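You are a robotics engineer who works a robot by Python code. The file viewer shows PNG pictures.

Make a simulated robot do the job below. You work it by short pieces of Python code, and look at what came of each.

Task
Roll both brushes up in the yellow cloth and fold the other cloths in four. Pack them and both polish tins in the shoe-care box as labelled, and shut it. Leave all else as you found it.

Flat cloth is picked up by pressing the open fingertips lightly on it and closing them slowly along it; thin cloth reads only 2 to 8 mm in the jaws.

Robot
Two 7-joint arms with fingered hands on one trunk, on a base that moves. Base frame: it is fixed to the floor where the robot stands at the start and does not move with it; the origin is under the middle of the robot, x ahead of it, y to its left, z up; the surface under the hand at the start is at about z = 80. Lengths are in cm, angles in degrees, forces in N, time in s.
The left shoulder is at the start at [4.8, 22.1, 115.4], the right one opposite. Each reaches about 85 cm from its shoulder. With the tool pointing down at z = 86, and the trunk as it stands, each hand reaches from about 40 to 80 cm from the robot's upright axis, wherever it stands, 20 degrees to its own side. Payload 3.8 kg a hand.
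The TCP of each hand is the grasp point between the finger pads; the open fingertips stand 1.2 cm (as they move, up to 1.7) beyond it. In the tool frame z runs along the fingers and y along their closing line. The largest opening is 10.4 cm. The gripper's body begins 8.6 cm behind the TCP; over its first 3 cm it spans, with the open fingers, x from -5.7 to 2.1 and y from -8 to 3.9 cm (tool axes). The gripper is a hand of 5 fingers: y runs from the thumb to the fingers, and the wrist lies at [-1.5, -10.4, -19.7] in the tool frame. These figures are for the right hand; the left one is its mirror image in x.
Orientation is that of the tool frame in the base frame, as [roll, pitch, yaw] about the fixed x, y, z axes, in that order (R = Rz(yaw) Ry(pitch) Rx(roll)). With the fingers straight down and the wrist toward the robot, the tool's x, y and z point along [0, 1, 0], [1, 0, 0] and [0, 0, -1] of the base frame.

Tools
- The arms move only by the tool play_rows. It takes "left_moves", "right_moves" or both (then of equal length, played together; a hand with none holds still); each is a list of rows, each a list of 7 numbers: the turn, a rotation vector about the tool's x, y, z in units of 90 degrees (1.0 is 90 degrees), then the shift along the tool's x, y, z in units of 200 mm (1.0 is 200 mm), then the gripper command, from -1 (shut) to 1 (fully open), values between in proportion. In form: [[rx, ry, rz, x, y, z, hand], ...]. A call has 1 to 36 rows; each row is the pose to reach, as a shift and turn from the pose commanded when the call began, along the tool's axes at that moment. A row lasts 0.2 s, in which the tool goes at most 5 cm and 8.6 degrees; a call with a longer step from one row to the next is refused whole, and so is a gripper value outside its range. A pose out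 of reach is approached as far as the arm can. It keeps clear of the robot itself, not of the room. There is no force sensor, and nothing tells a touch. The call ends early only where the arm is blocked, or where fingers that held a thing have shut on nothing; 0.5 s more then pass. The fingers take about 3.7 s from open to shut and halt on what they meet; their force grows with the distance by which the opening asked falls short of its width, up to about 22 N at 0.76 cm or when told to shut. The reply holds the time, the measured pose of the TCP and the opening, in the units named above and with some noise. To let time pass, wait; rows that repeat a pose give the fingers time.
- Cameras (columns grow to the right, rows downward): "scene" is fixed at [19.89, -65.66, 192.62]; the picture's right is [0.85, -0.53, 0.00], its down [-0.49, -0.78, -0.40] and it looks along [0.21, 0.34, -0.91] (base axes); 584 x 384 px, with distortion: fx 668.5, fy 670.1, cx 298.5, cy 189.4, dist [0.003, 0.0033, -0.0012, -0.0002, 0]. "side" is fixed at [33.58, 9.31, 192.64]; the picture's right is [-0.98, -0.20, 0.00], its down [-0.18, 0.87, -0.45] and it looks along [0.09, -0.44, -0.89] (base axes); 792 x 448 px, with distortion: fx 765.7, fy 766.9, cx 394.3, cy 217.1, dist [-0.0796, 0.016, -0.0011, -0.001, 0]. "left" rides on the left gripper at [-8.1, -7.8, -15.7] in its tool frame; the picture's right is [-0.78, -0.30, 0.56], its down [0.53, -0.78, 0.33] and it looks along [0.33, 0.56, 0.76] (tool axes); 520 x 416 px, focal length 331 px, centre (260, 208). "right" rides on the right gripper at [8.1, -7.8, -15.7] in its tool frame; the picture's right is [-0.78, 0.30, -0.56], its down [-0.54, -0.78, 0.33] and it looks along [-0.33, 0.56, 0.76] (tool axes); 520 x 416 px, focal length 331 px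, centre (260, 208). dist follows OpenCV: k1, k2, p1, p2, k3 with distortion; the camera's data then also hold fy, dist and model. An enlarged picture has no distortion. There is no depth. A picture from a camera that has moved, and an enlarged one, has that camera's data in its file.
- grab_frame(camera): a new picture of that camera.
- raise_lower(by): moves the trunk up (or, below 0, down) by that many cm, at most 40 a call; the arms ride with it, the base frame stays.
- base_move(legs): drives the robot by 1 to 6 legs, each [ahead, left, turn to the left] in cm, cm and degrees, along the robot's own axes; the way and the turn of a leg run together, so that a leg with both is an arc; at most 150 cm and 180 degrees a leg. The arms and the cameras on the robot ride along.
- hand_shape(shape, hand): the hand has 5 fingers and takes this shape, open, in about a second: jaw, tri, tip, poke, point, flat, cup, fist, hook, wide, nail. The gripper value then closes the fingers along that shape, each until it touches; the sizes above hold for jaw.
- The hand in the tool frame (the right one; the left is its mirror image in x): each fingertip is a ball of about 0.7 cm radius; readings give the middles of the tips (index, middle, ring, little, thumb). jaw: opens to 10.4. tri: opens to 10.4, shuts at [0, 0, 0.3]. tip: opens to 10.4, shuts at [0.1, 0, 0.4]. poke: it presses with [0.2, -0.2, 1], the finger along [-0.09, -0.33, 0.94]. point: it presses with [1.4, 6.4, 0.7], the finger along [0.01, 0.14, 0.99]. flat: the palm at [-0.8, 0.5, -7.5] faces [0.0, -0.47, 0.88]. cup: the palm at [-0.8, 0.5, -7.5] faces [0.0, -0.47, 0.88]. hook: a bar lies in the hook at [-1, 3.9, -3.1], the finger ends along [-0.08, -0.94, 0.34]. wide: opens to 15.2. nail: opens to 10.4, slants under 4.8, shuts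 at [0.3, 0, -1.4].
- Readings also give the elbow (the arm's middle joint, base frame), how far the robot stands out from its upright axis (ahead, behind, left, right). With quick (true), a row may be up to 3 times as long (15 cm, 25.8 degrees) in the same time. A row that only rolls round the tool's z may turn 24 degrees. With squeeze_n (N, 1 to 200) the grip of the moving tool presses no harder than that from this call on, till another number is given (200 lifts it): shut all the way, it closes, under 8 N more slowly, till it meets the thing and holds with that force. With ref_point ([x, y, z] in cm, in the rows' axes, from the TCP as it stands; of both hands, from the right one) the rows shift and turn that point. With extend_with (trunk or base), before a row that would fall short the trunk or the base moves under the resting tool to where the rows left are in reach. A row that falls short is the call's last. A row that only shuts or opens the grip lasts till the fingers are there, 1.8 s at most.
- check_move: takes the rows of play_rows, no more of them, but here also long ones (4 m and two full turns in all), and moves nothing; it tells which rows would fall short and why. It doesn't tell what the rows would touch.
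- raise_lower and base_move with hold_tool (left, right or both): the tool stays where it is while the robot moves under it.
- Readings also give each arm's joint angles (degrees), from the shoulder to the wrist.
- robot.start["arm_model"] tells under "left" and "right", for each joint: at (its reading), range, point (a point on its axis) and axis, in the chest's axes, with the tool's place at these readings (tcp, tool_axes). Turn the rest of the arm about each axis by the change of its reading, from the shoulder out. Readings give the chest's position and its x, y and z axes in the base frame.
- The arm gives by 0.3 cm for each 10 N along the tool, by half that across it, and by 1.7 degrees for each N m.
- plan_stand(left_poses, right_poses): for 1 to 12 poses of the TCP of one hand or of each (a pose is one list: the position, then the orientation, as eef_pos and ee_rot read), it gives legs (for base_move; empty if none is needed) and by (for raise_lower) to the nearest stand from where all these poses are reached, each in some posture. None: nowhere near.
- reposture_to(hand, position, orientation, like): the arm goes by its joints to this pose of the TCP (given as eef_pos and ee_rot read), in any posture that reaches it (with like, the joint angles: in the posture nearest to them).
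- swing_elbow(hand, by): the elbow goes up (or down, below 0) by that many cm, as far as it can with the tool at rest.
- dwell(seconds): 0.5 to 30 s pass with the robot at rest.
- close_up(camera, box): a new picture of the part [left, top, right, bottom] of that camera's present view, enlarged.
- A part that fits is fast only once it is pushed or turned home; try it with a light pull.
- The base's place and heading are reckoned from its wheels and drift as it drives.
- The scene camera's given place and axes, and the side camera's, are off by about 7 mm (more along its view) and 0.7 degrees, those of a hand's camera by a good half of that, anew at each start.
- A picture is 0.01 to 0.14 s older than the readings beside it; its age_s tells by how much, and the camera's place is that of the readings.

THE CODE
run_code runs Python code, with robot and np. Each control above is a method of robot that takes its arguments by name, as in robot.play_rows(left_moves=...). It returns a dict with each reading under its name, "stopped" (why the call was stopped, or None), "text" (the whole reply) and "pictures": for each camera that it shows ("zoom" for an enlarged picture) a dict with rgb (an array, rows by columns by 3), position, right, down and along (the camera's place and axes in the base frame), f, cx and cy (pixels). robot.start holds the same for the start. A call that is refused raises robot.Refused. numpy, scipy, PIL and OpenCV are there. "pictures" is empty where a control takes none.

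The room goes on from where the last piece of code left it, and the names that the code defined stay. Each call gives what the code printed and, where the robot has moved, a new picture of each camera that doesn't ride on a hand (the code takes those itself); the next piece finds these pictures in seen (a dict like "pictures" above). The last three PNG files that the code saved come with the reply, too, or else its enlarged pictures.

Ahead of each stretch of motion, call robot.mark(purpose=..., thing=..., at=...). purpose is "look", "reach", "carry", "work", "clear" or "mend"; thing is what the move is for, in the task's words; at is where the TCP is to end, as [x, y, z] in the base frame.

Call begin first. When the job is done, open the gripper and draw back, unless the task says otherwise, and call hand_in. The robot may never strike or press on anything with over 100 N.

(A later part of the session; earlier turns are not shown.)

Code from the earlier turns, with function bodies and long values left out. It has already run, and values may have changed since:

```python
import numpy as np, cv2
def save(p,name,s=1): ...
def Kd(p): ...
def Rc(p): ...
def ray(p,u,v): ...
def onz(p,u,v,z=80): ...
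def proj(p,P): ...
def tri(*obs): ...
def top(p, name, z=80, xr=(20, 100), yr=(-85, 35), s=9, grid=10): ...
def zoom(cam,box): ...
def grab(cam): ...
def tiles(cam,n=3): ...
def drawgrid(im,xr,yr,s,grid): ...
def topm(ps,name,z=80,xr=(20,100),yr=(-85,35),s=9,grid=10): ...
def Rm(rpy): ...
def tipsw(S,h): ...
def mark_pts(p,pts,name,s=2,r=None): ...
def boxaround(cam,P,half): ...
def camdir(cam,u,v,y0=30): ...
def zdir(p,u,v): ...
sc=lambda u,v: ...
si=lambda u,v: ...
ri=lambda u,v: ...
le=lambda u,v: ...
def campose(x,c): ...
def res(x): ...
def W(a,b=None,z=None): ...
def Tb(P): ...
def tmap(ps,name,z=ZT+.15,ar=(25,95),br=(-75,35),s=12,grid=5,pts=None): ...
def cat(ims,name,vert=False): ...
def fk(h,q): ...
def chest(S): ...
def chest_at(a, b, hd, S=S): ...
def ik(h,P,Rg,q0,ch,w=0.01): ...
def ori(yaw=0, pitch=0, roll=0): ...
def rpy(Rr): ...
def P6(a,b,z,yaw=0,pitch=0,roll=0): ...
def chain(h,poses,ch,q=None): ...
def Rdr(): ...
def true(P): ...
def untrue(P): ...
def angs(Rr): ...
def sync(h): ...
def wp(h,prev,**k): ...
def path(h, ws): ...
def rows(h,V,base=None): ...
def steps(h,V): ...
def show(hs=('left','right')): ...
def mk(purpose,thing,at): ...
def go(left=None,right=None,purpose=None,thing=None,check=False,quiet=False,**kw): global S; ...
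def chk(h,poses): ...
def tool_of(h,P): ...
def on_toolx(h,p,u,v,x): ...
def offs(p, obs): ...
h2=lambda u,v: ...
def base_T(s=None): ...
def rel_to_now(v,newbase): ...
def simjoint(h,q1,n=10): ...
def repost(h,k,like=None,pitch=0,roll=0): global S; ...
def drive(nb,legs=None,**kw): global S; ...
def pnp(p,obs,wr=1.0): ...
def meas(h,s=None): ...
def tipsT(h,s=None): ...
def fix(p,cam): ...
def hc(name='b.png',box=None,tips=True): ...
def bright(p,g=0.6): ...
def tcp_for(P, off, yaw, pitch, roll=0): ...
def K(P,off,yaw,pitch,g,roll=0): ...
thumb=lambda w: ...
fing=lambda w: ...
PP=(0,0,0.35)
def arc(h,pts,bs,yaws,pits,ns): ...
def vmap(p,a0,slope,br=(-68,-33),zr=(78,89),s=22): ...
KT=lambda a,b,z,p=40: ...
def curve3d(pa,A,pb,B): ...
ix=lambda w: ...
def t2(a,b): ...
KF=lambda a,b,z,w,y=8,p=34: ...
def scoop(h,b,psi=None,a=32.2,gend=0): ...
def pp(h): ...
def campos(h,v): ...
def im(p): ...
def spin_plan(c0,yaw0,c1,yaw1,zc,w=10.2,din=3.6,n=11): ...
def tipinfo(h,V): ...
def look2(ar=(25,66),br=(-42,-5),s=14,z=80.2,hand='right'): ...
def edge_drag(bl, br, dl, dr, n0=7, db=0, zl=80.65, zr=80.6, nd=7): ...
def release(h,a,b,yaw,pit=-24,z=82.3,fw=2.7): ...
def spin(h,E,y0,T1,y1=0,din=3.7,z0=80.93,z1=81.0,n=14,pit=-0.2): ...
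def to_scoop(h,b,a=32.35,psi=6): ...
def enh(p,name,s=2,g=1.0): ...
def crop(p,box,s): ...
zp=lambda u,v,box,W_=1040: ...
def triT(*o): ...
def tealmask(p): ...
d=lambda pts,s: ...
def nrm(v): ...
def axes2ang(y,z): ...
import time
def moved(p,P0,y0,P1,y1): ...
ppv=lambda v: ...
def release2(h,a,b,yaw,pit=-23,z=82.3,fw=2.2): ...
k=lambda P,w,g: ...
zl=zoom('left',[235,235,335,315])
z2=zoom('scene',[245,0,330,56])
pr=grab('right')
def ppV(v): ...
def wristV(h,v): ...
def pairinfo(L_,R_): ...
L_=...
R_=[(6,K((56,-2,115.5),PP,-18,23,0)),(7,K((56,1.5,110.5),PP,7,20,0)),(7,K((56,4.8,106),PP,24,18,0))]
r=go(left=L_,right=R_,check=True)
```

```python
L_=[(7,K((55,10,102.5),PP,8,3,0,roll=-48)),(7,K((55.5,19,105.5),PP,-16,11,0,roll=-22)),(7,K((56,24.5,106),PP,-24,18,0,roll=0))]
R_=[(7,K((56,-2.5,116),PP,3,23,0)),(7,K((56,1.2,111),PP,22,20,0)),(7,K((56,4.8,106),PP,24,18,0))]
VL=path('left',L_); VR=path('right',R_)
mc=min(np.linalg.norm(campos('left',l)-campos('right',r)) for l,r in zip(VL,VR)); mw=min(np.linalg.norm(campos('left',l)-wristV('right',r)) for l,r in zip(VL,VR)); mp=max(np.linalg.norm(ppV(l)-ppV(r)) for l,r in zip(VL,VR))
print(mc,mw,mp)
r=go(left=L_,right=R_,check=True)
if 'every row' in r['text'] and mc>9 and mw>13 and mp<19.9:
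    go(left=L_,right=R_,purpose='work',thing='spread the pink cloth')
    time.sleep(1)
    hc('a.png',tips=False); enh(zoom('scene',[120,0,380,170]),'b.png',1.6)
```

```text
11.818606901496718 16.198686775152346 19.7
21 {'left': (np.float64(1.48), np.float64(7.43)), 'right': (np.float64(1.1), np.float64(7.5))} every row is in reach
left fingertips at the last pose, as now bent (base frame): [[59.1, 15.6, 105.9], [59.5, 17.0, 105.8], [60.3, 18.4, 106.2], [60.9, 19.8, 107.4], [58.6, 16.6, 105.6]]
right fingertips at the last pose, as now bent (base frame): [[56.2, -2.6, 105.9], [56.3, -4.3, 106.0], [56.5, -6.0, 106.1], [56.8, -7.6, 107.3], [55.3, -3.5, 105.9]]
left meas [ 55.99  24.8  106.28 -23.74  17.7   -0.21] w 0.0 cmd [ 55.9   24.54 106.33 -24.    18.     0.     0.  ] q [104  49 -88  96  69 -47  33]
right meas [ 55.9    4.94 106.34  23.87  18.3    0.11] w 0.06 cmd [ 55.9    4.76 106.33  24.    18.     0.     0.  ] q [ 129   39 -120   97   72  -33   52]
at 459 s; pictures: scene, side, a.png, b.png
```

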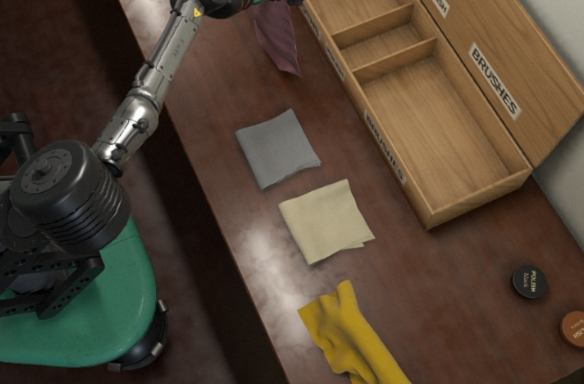

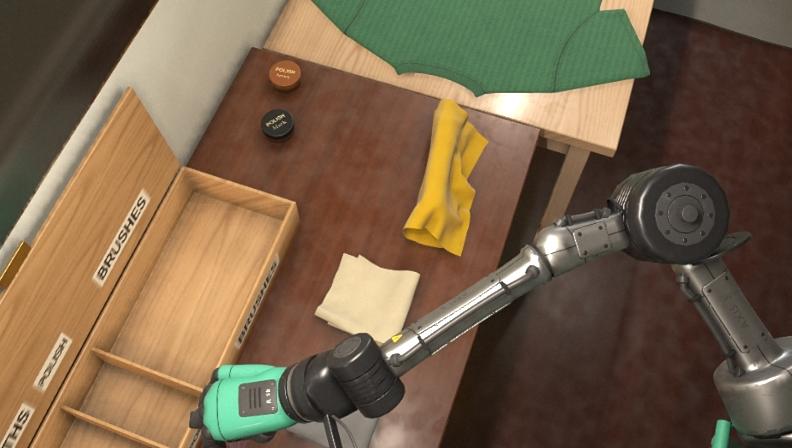

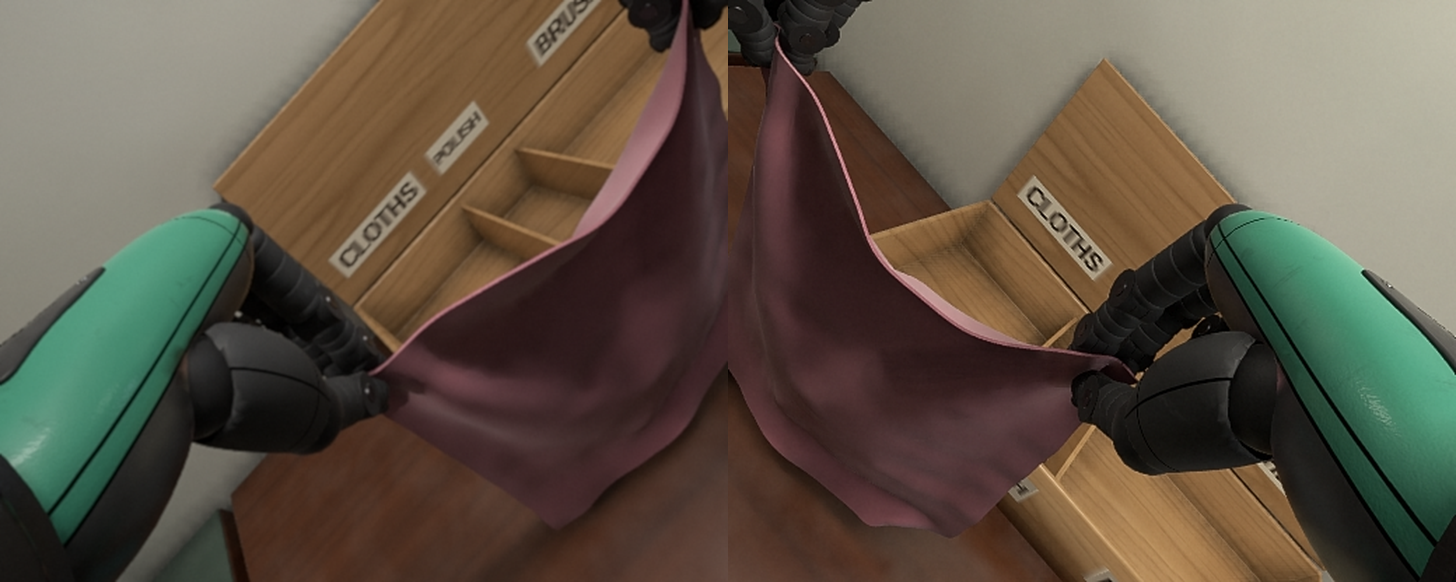

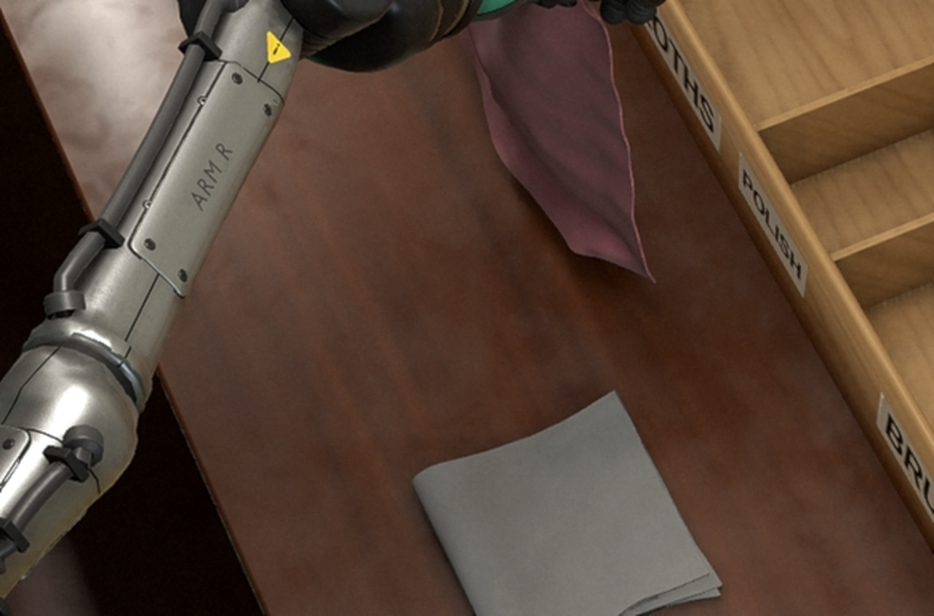

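```python
pl=grab('left'); pr=grab('right'); z2=zoom('scene',[120,0,380,170])
enh(pl,'a.png',2); enh(pr,'b.png',2)
print(triT((pr,*d([(227,535)],1.4)[0]),(z2,*d([(653,281)],1.6)[0])))
Hm=curve3d(pl,d([(390,360),(430,320),(500,278),(570,240),(620,200),(668,130),(684,70)],1.4),pr,d([(50,40),(90,100),(118,170),(142,240),(172,280),(230,322),(290,345),(345,352)],1.4))
print(np.linalg.norm(np.diff(np.vstack([pp('left'),Hm,pp('right')]),axis=0),axis=1).sum())
```

```text
(array([58.3,  1.1, 85.8]), [0.01, 0.01])
(278.42857142857144, 257.0) [ 55.6  23.5 106.3] [0.0, 0.0] [36. 28.]
(307.0, 228.42857142857144) [ 54.1  21.3 107.5] [0.0, 0.0] [42. 37.]
(357.0, 198.42857142857144) [80.  10.4 79.9] [0.01, 0.01] [194. 241.]
(407.0, 171.2857142857143) [ 53.6  15.5 105.4] [0.0, 0.0] [ 95. 153.]
(442.7142857142857, 142.71428571428572) [ 52.2  14.  106.4] [0.0, 0.0] [101. 169.]
(477.00000000000006, 92.71428571428572) [ 50.1  13.5 109.4] [0.01, 0.01] [ 92. 144.]
(488.42857142857144, 49.85714285714286) [ 48.8  14.  111.8] [0.0, 0.0] [71. 88.]
102.56188786757448
at 459 s; pictures: a.png, b.png
```

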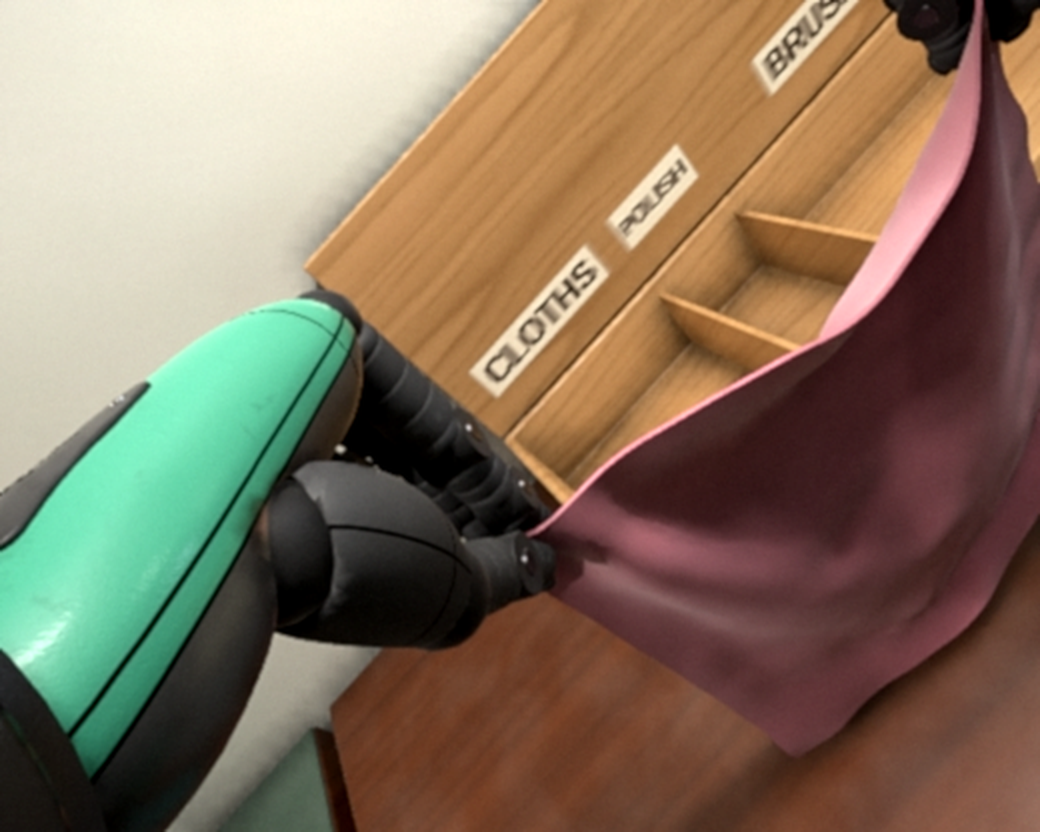

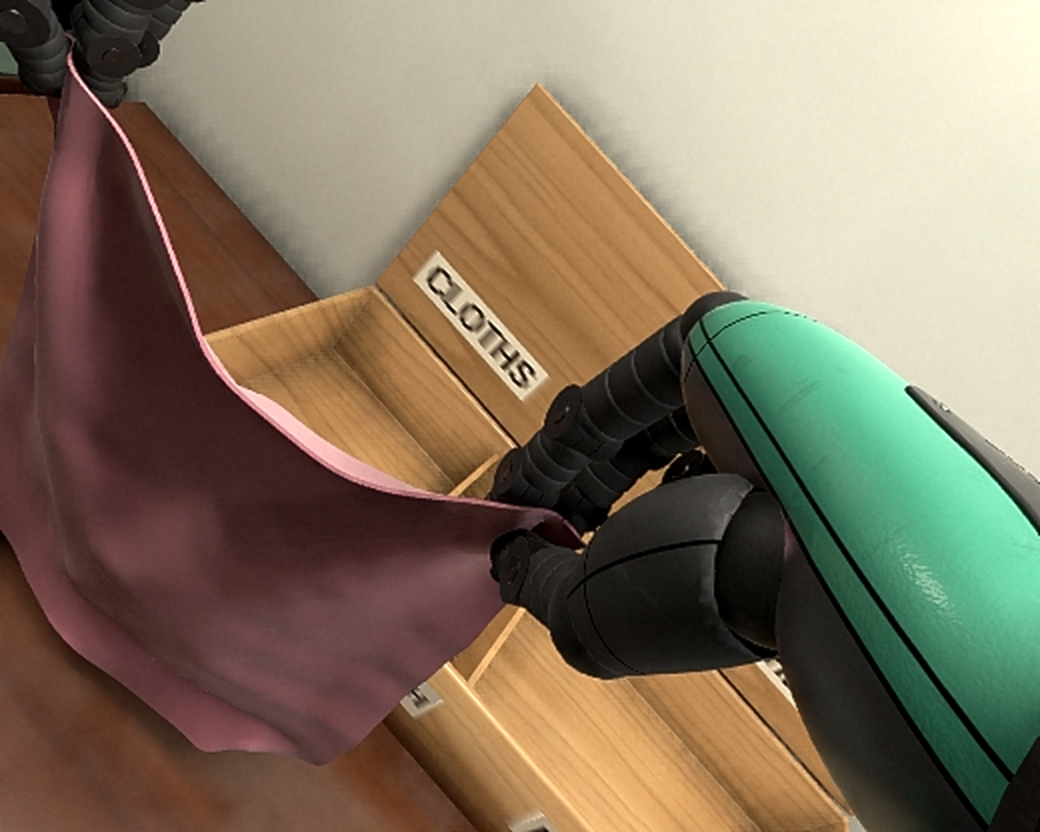

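```python
o,r=ray(pl,*d([(795,755)],2)[0]); print([Tb(o+r*(z-o[2])/r[2]).round(1).tolist() for z in (82,83,84,85,86)])
print(triT((pr,*d([(205,750)],2)[0]),(z2,*d([(575,250)],1.6)[0])))
print(triT((pr,*d([(60,630)],2)[0]),(z2,*d([(497,155)],1.6)[0])))
zr=zoom('right',[0,0,110,88]); zl=zoom('left',[410,0,520,88]); cat([enh(zr,None,1.3,.7),enh(zl,None,1.3,.7)],'a.png')
L_=arc('left',[(55,104),(47.5,97.8),(39.8,91.2)],[26,26.4,26.4],[24,24,24],[18,20,22],[4,6,6])
R_=arc('right',[(55,102.8),(48,96.8),(41,90.4)],[5.6,5.9,5.9],[24,24,24],[18,20,22],[4,6,6])
r=go(left=L_,right=R_,check=True)
```

```text
[[57.1, 25.5, 82.0], [56.6, 25.5, 83.0], [56.2, 25.4, 84.0], [55.8, 25.3, 85.0], [55.4, 25.2, 86.0]]
(array([55.7,  5.6, 84.1]), [0.14, 0.14])
(array([55.1, 14.4, 82.3]), [0.03, 0.03])
16 {'left': (np.float64(1.99), np.float64(0.44)), 'right': (np.float64(1.86), np.float64(0.44))} every row is in reach
left fingertips at the last pose, as now bent (base frame): [[43.2, 19.5, 91.1], [43.8, 20.8, 91.1], [44.4, 22.3, 91.4], [44.9, 23.7, 92.6], [42.7, 20.5, 90.9]]
right fingertips at the last pose, as now bent (base frame): [[41.1, 0.3, 90.2], [41.7, -1.4, 90.3], [41.6, -3.1, 90.4], [41.9, -4.7, 91.7], [40.6, -0.7, 90.3]]
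at 459 s; pictures: scene, side, a.png
```

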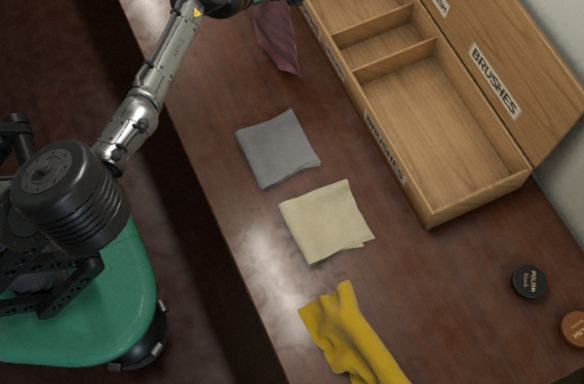

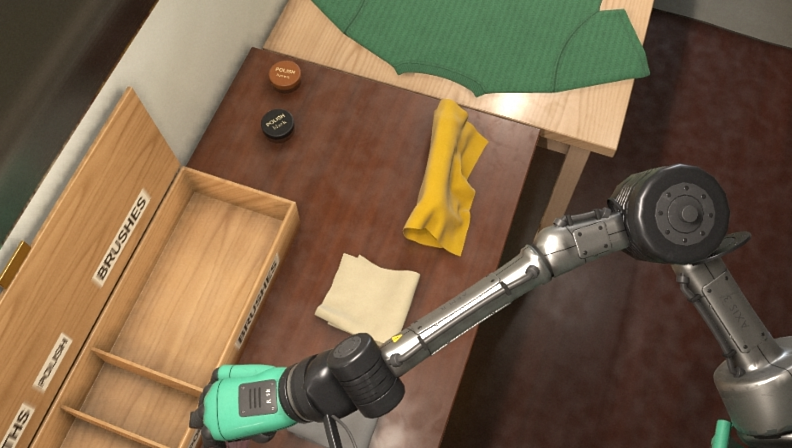

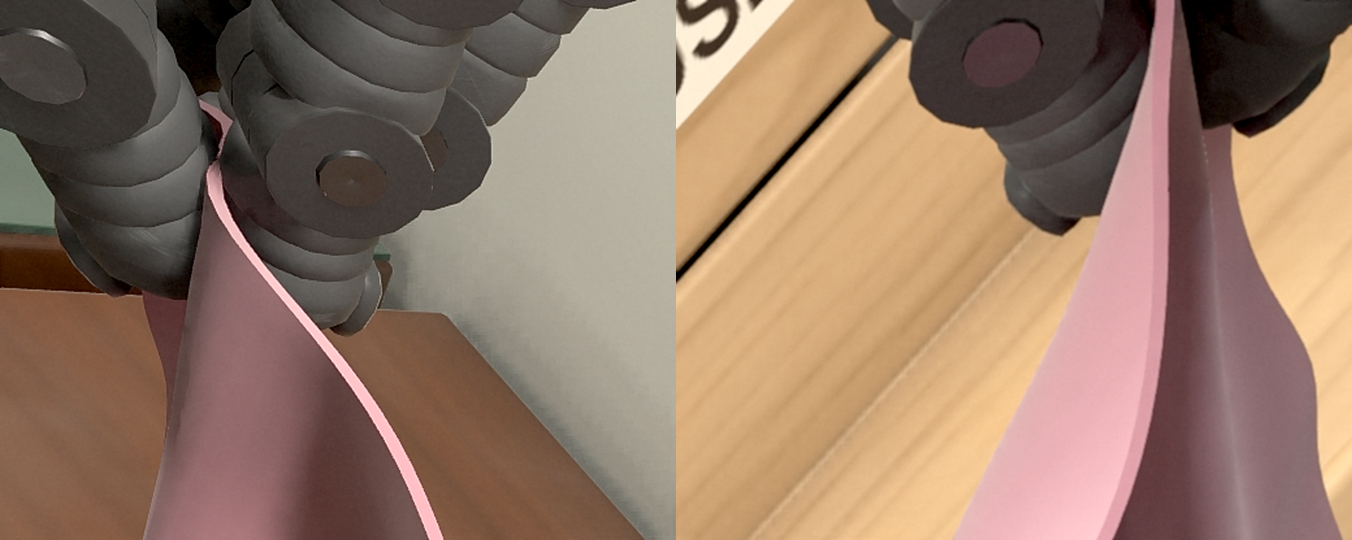

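```python
go(left=L_,right=R_,purpose='work',thing='lay the pink cloth flat for folding')
time.sleep(0.5)
pl=grab('left'); pr=grab('right'); ps=zoom('scene',[130,0,370,158])
cat([tmap([p],None,80.2,(33,66),(-5,35),14) for p in (pl,pr)],'a.png'); tmap([ps],'b.png',80.2,(33,66),(-5,35),20); hc('c.png',tips=False)
```

```text
left meas [ 39.65  26.63  91.5  -23.78  21.8   -0.32] w 0.0 cmd [ 39.68  26.45  91.52 -24.    22.     0.     0.  ] q [ 82  74 -93 134  21 -40  67]
right meas [40.83  6.06 90.77 24.2  21.7   0.  ] w 0.06 cmd [40.88  5.85 90.72 24.   22.    0.    0.  ] q [ 108   53 -121  131   13  -49   92]
at 462 s; pictures: scene, side, a.png, b.png, c.png
```

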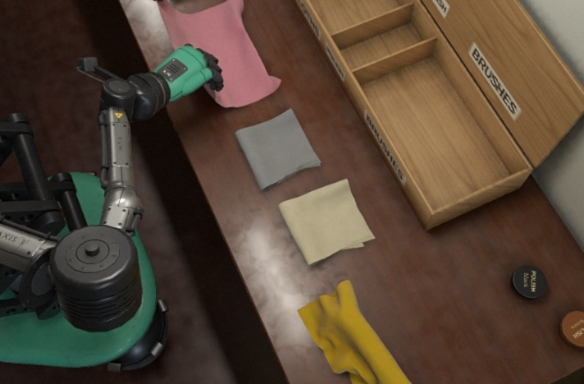

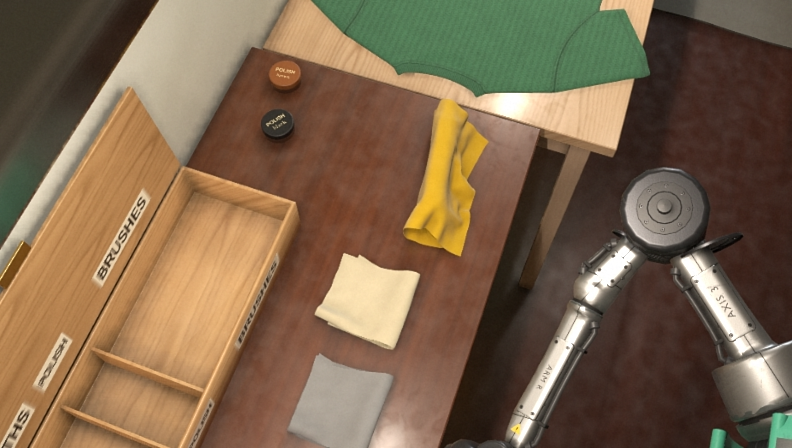

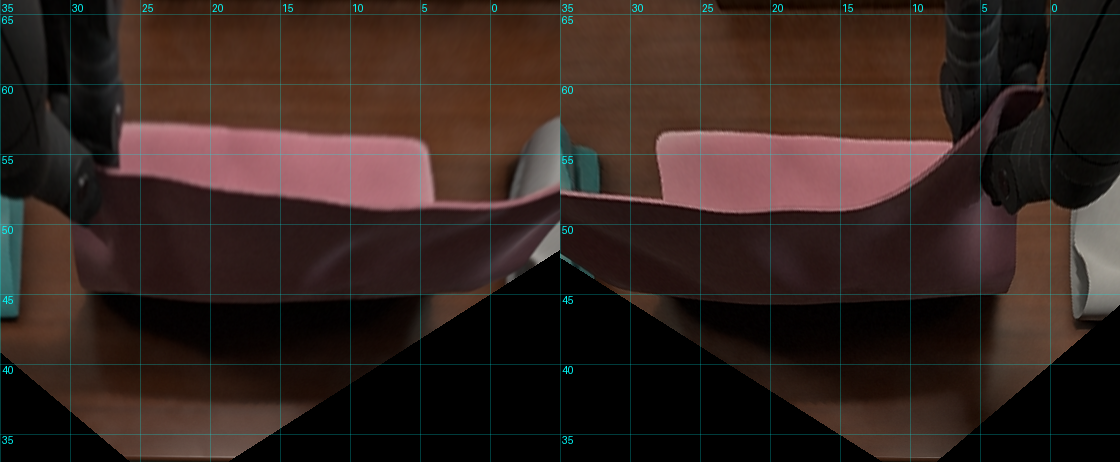

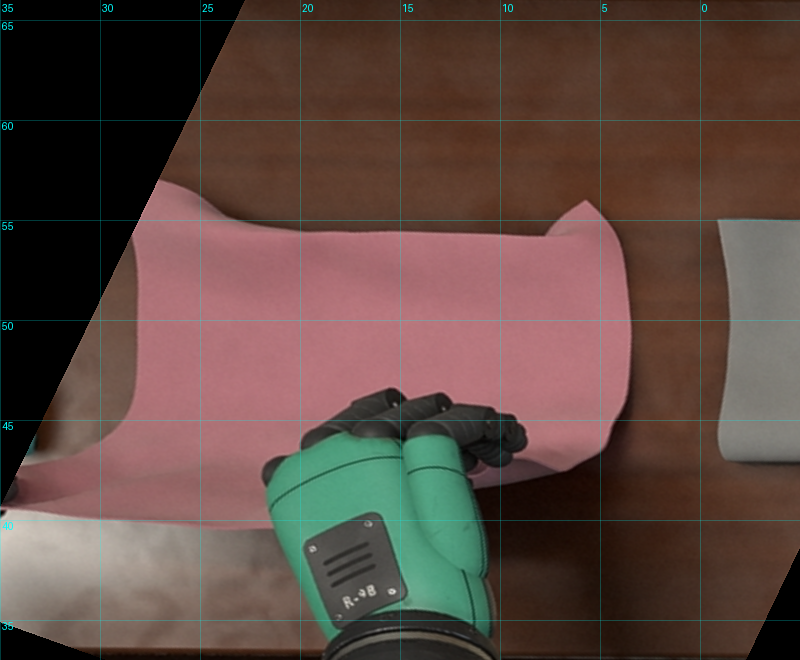

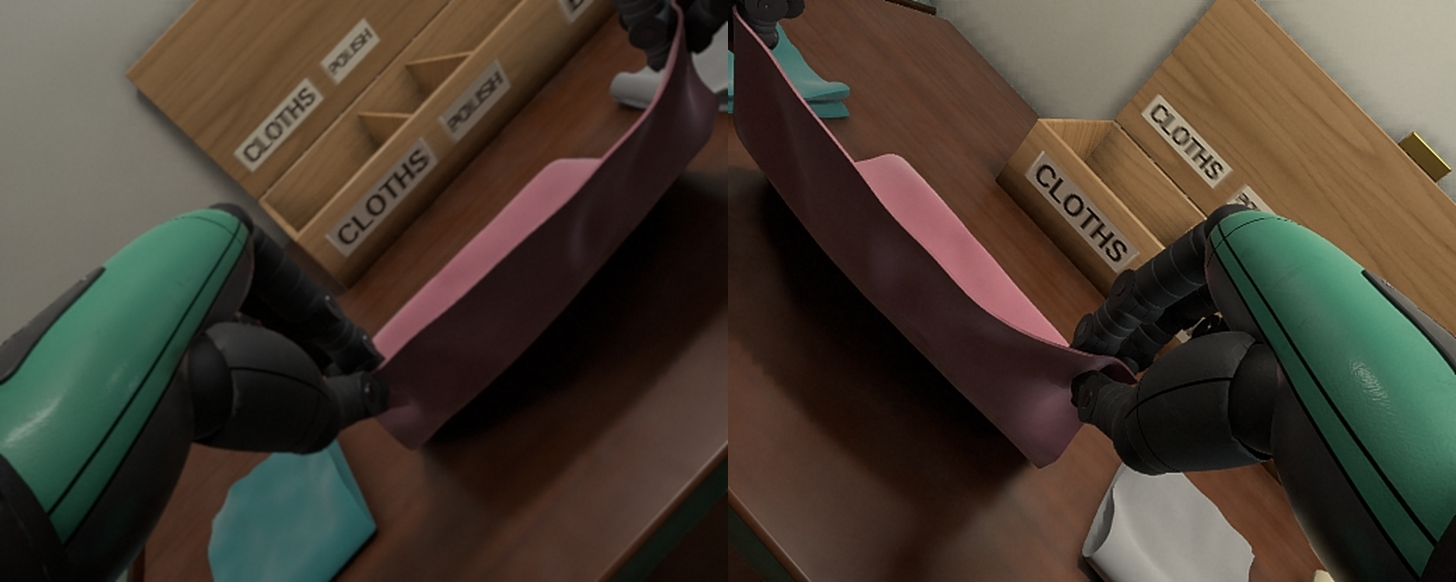

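```python
z2=zoom('scene',[190,0,330,120]); enh(z2,'a.png',2)
zl=zoom('left',[330,70,470,182]); enh(zl,'b.png',1.6); zr=zoom('right',[60,70,200,182]); enh(zr,'c.png',1.6)
```

```text
at 462 s; pictures: a.png, b.png, c.png
```

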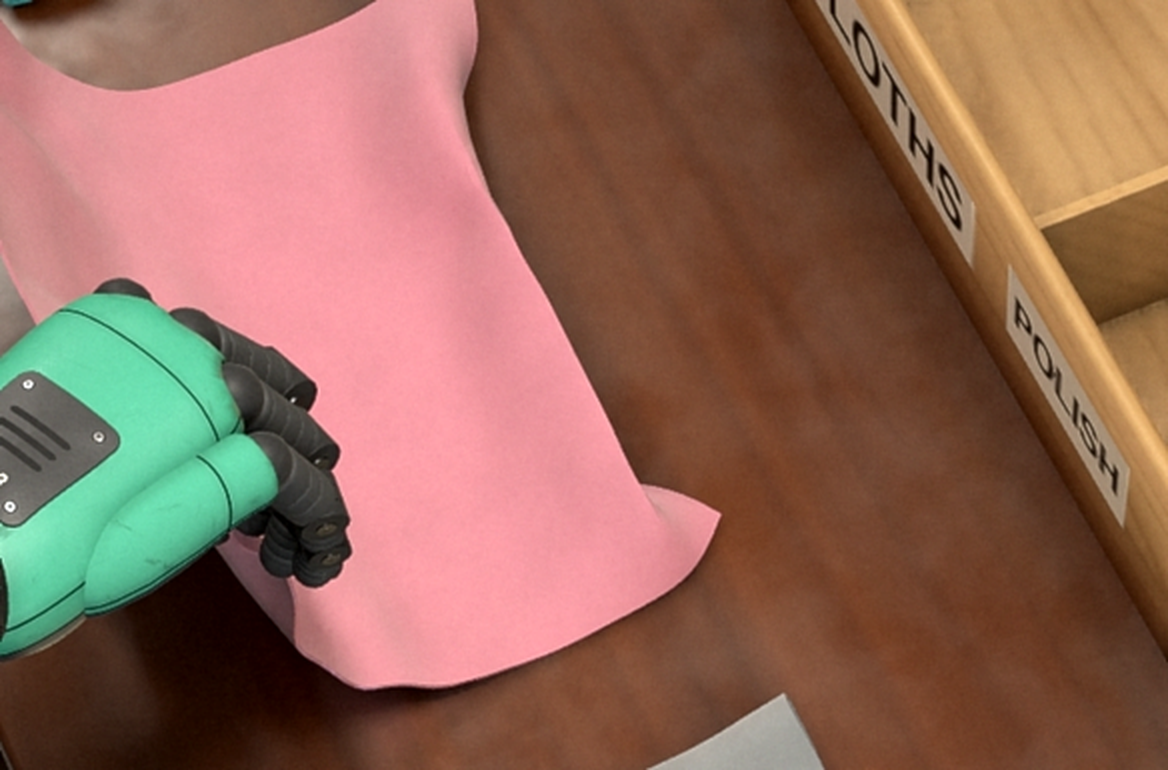

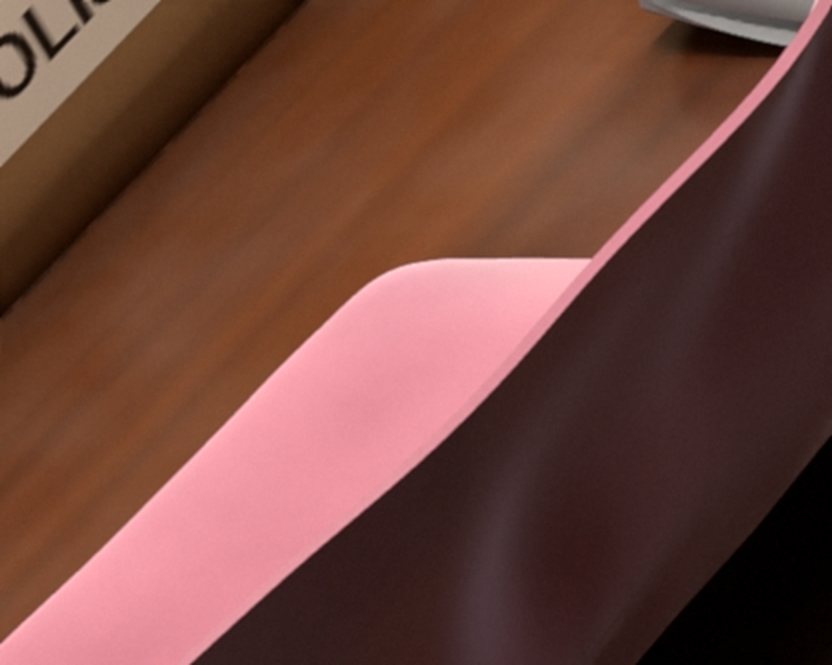

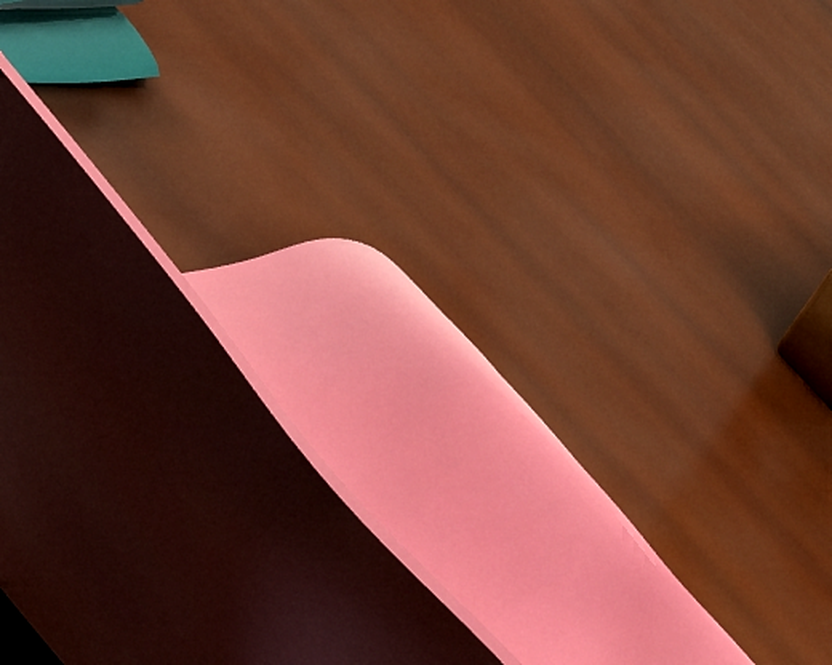

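```python
L_=arc('left',[(34.6,90.2)],[26.5],[24],[16],[7])
R_=arc('right',[(36,89.6)],[5.9],[24],[16],[7])
r=go(left=L_,right=R_,check=True)
if 'every row' in r['text']:
    go(left=L_,right=R_,purpose='work',thing='lay the pink cloth flat for folding')
    pl=grab('left'); pr=grab('right'); ps=zoom('scene',[130,0,370,158])
    cat([tmap([p],None,80.2,(30,63),(-5,35),14) for p in (pl,pr)],'a.png'); tmap([ps],'b.png',80.2,(30,63),(-5,35),20); hc('c.png',tips=False)
```

```text
7 {'left': (np.float64(0.94), np.float64(1.07)), 'right': (np.float64(0.89), np.float64(1.07))} every row is in reach
left fingertips at the last pose, as now bent (base frame): [[38.1, 20.3, 90.1], [38.6, 21.5, 90.1], [39.3, 23.0, 90.4], [39.9, 24.4, 91.6], [37.5, 21.3, 89.9]]
right fingertips at the last pose, as now bent (base frame): [[36.2, 1.0, 89.3], [36.8, -0.7, 89.5], [36.7, -2.4, 89.6], [37.1, -4.0, 90.9], [35.7, 0.0, 89.4]]
left meas [ 34.47  26.76  90.57 -23.71  16.    -0.31] w 0.0 cmd [ 34.51  26.54  90.54 -24.    16.     0.     0.  ] q [ 81  78 -94 142  25 -46  65]
right meas [35.91  5.98 89.97 24.1  15.9   0.  ] w 0.06 cmd [35.91  5.86 89.94 24.   16.    0.    0.  ] q [ 109   54 -122  138   19  -54   90]
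at 464 s; pictures: scene, side, a.png, b.png, c.png
```

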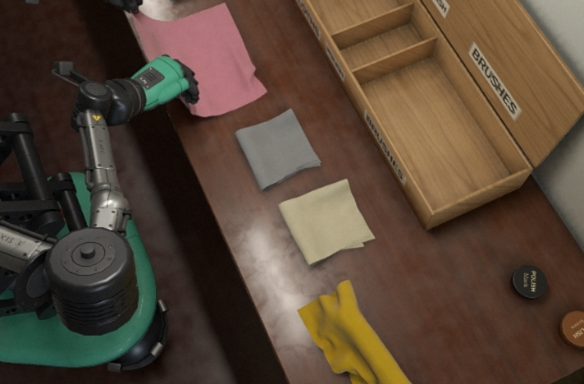

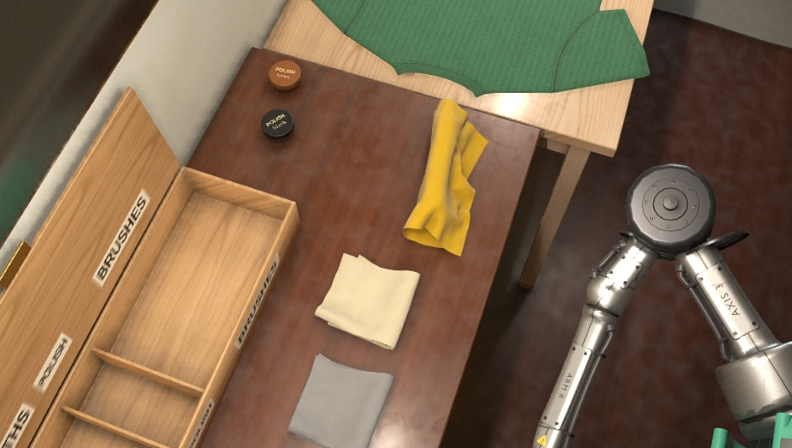

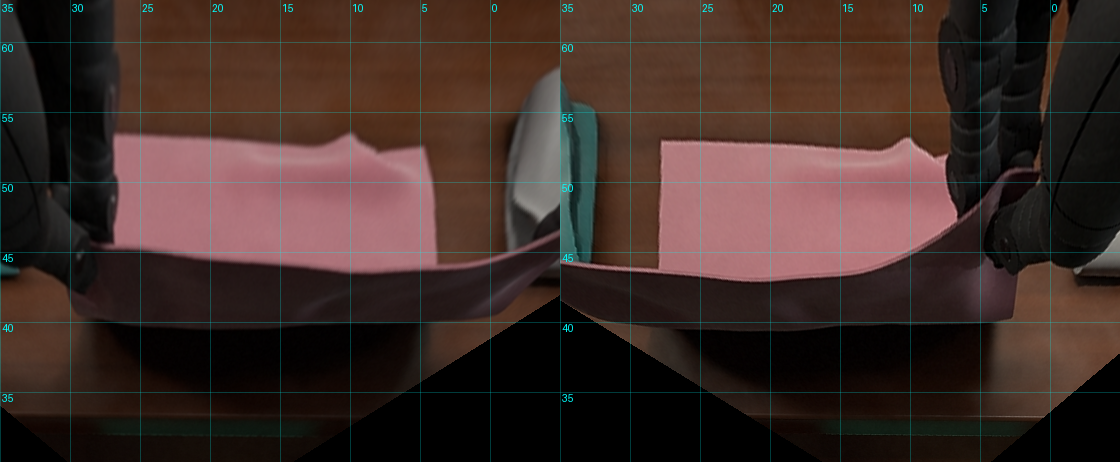

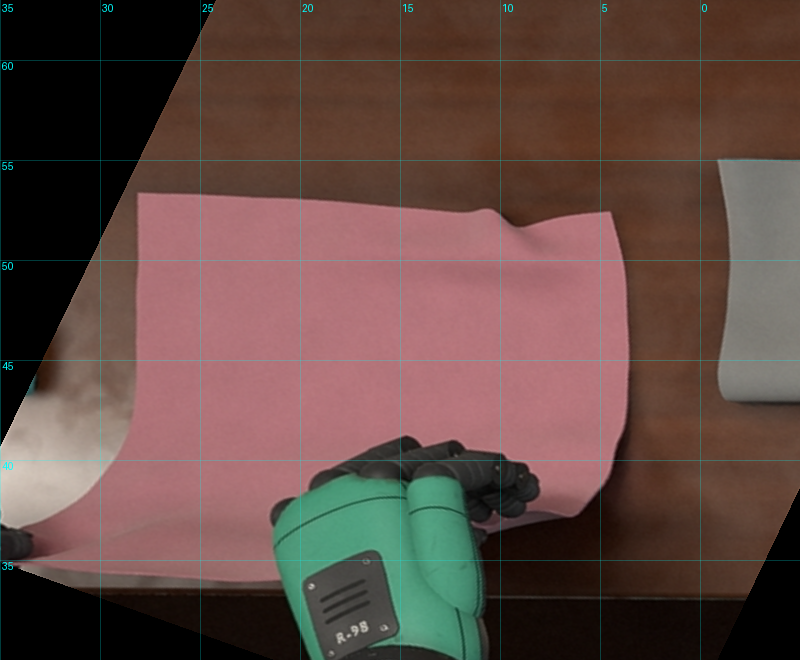

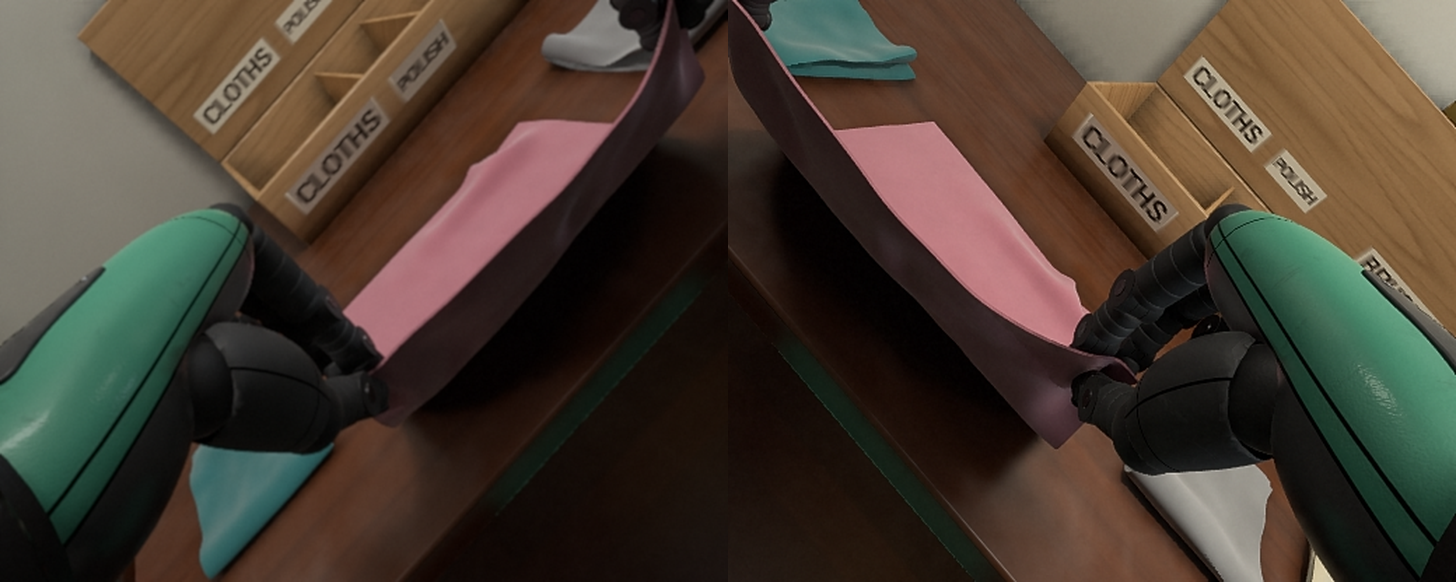

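```python
L_=arc('left',[(41,91),(46.4,86.4),(51.0,81.9)],[26.6,26.7,26.7],[25,27,28],[0,-14,-23],[6,5,6])
R_=arc('right',[(40.4,89.7),(44.8,85.8),(48.9,81.8)],[5.9,5.9,5.9],[25,27,28],[0,-14,-23],[6,5,6])
VL=path('left',L_); VR=path('right',R_)
print(min(np.linalg.norm(campos('left',l)-campos('right',r)) for l,r in zip(VL,VR)),max(np.linalg.norm(ppV(l)-ppV(r)) for l,r in zip(VL,VR)))
r=go(left=L_,right=R_,check=True)
if 'every row' in r['text']:
    go(left=L_,right=R_,purpose='work',thing='fold the pink cloth in half')
    pl=grab('left'); pr=grab('right'); ps=zoom('scene',[130,0,370,158])
    cat([tmap([p],None,80.4,(33,63),(-5,35),14) for p in (pl,pr)],'a.png'); enh(ps,'b.png',1.8); hc('c.png',tips=False)
```

```text
7.644259564536339 20.905980005730417
17 {'left': (np.float64(1.63), np.float64(3.15)), 'right': (np.float64(1.37), np.float64(3.15))} every row is in reach
left fingertips at the last pose, as now bent (base frame): [[54.3, 18.5, 81.6], [54.9, 19.7, 81.7], [55.9, 20.9, 82.1], [57.3, 21.8, 83.1], [53.9, 19.4, 82.1]]
right fingertips at the last pose, as now bent (base frame): [[48.9, -0.7, 81.2], [49.6, -2.3, 81.2], [49.9, -3.9, 81.7], [51.1, -5.1, 82.7], [48.7, -1.6, 81.8]]
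left meas [ 51.16  26.85  82.23 -27.84 -22.8   -0.11] w 0.0 cmd [ 51.12  26.64  82.22 -28.   -23.     0.     0.  ] q [ 89  30 -95  67  84 -64  11]
right meas [ 48.98   6.15  82.14  28.3  -23.1   -0.  ] w 0.09 cmd [ 49.02   5.96  82.12  28.   -23.     0.     0.  ] q [ 103   19 -118   72   98  -54   23]
at 469 s; pictures: scene, side, a.png, b.png, c.png
```

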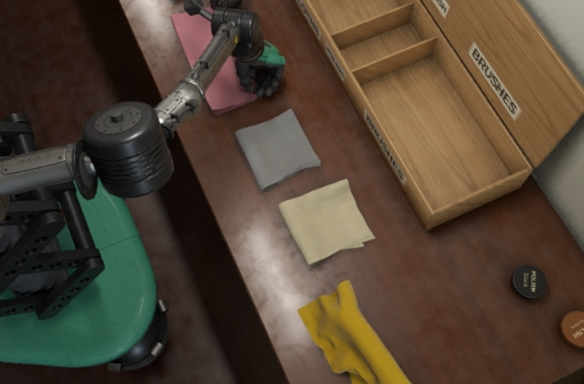

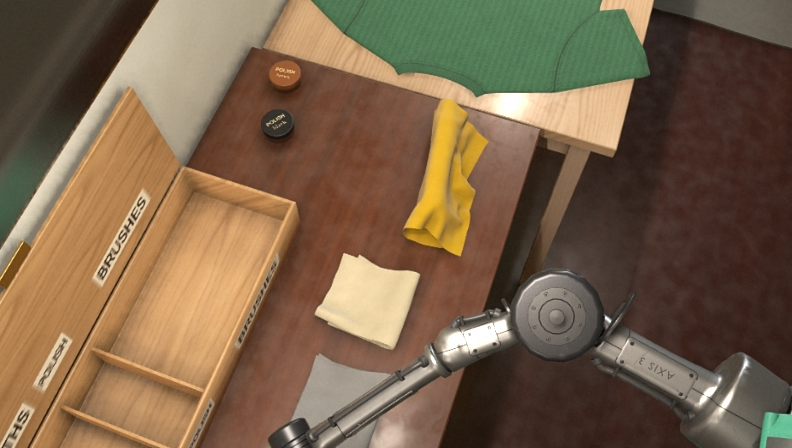

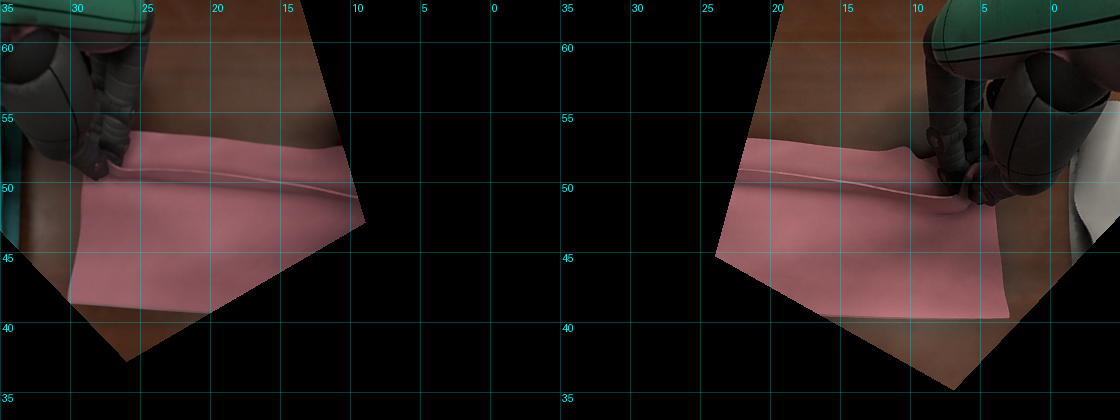

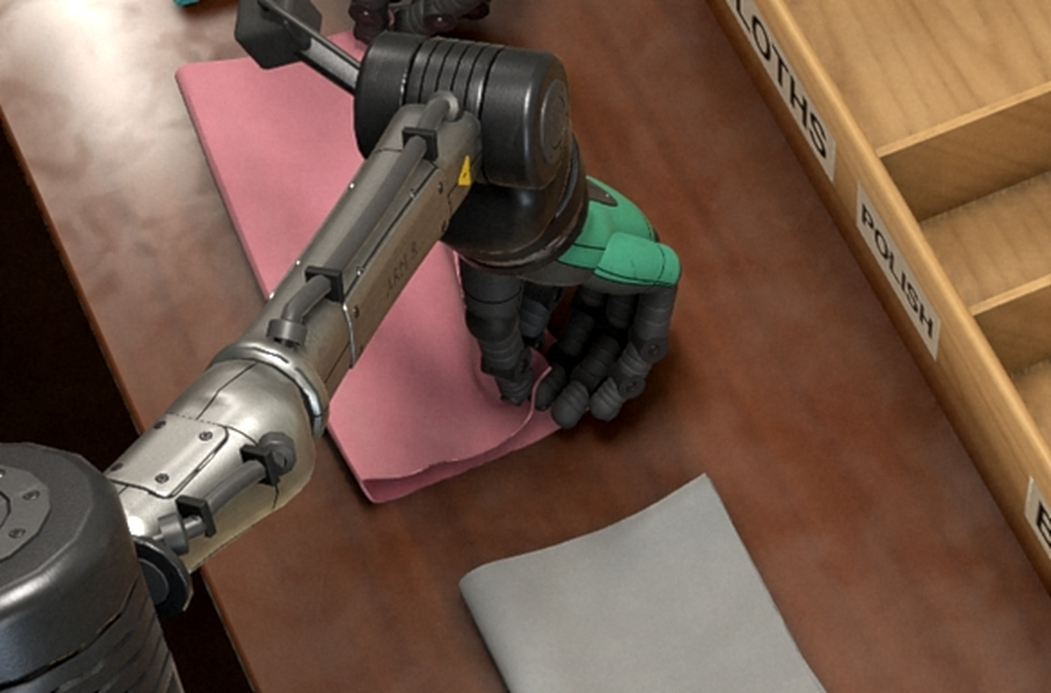

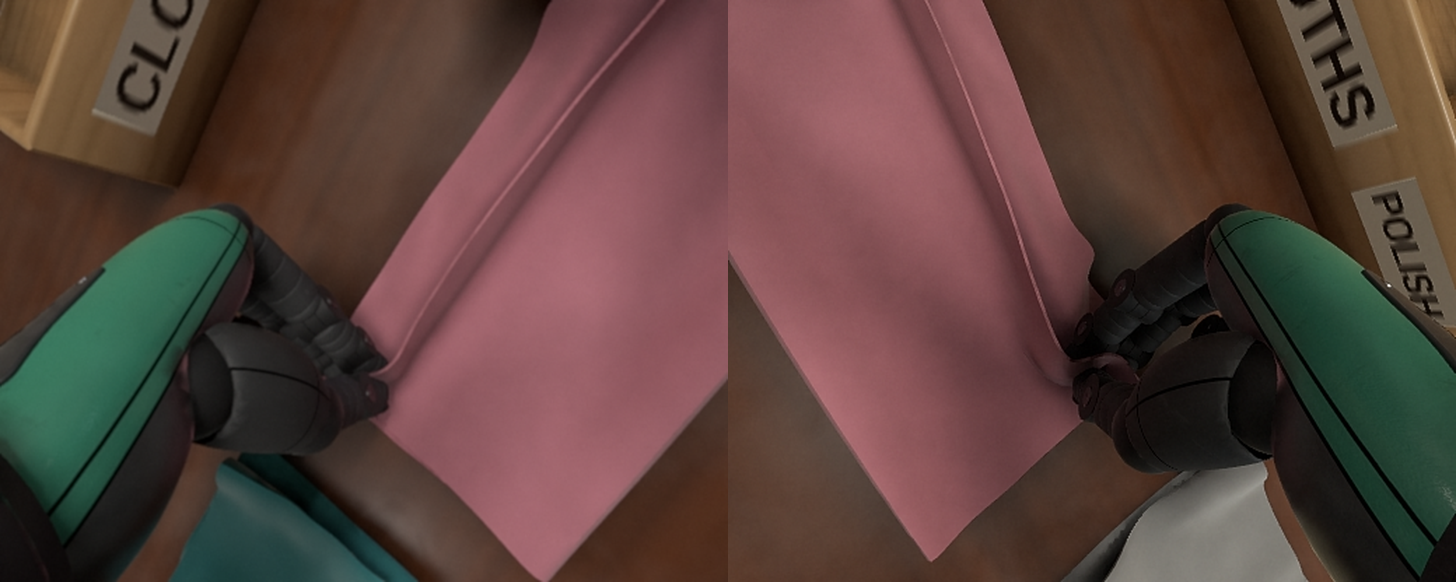

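```python
L_=release2('left',50.2,27.0,-28,z=82.4,fw=1.6)+[(9,dict(a=46,b=39,z=93,yaw=-20,pitch=22,g=7))]
R_=release2('right',48.0,5.5,28,z=82.3,fw=2.6)+[(9,dict(a=46.5,b=12.5,z=86,yaw=84,pitch=0,g=10.2))]
r=go(left=L_,right=R_,check=True)
if 'every row' in r['text']:
    go(left=L_,right=R_,purpose='clear',thing='pink cloth, folded in half')
    pl=grab('left'); pr=grab('right'); ps=zoom('scene',[130,0,370,158])
    cat([tmap([p],None,80.4,(33,63),(-5,35),14) for p in (pl,pr)],'a.png'); tmap([ps],'b.png',80.4,(30,63),(-5,35),20); hc('c.png',tips=False)
```

```text
18 {'left': (np.float64(2.47), np.float64(3.23)), 'right': (np.float64(1.86), np.float64(8.48))} every row is in reach
left fingertips at the last pose, as now bent (base frame): [[51.1, 31.3, 92.6], [51.7, 32.5, 92.5], [52.1, 34.1, 92.8], [52.5, 35.5, 94.0], [50.6, 32.1, 92.3]]
right fingertips at the last pose, as now bent (base frame): [[46.5, 6.2, 85.2], [48.3, 5.9, 85.3], [49.7, 4.9, 85.6], [51.4, 4.9, 86.8], [47.2, 5.2, 85.6]]
left meas [ 46.    39.17  93.02 -19.88  22.    -0.32] w 6.96 cmd [ 46.  39.  93. -20.  22.   0.   7.] q [ 82  83 -88 118  48 -25  40]
right meas [46.53 12.66 86.06 84.2   0.1   0.1 ] w 9.6 cmd [46.5 12.5 86.  84.   0.   0.  10.2] q [  93   28 -100   78  115  -48  -46]
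at 473 s; pictures: scene, side, a.png, b.png, c.png
```

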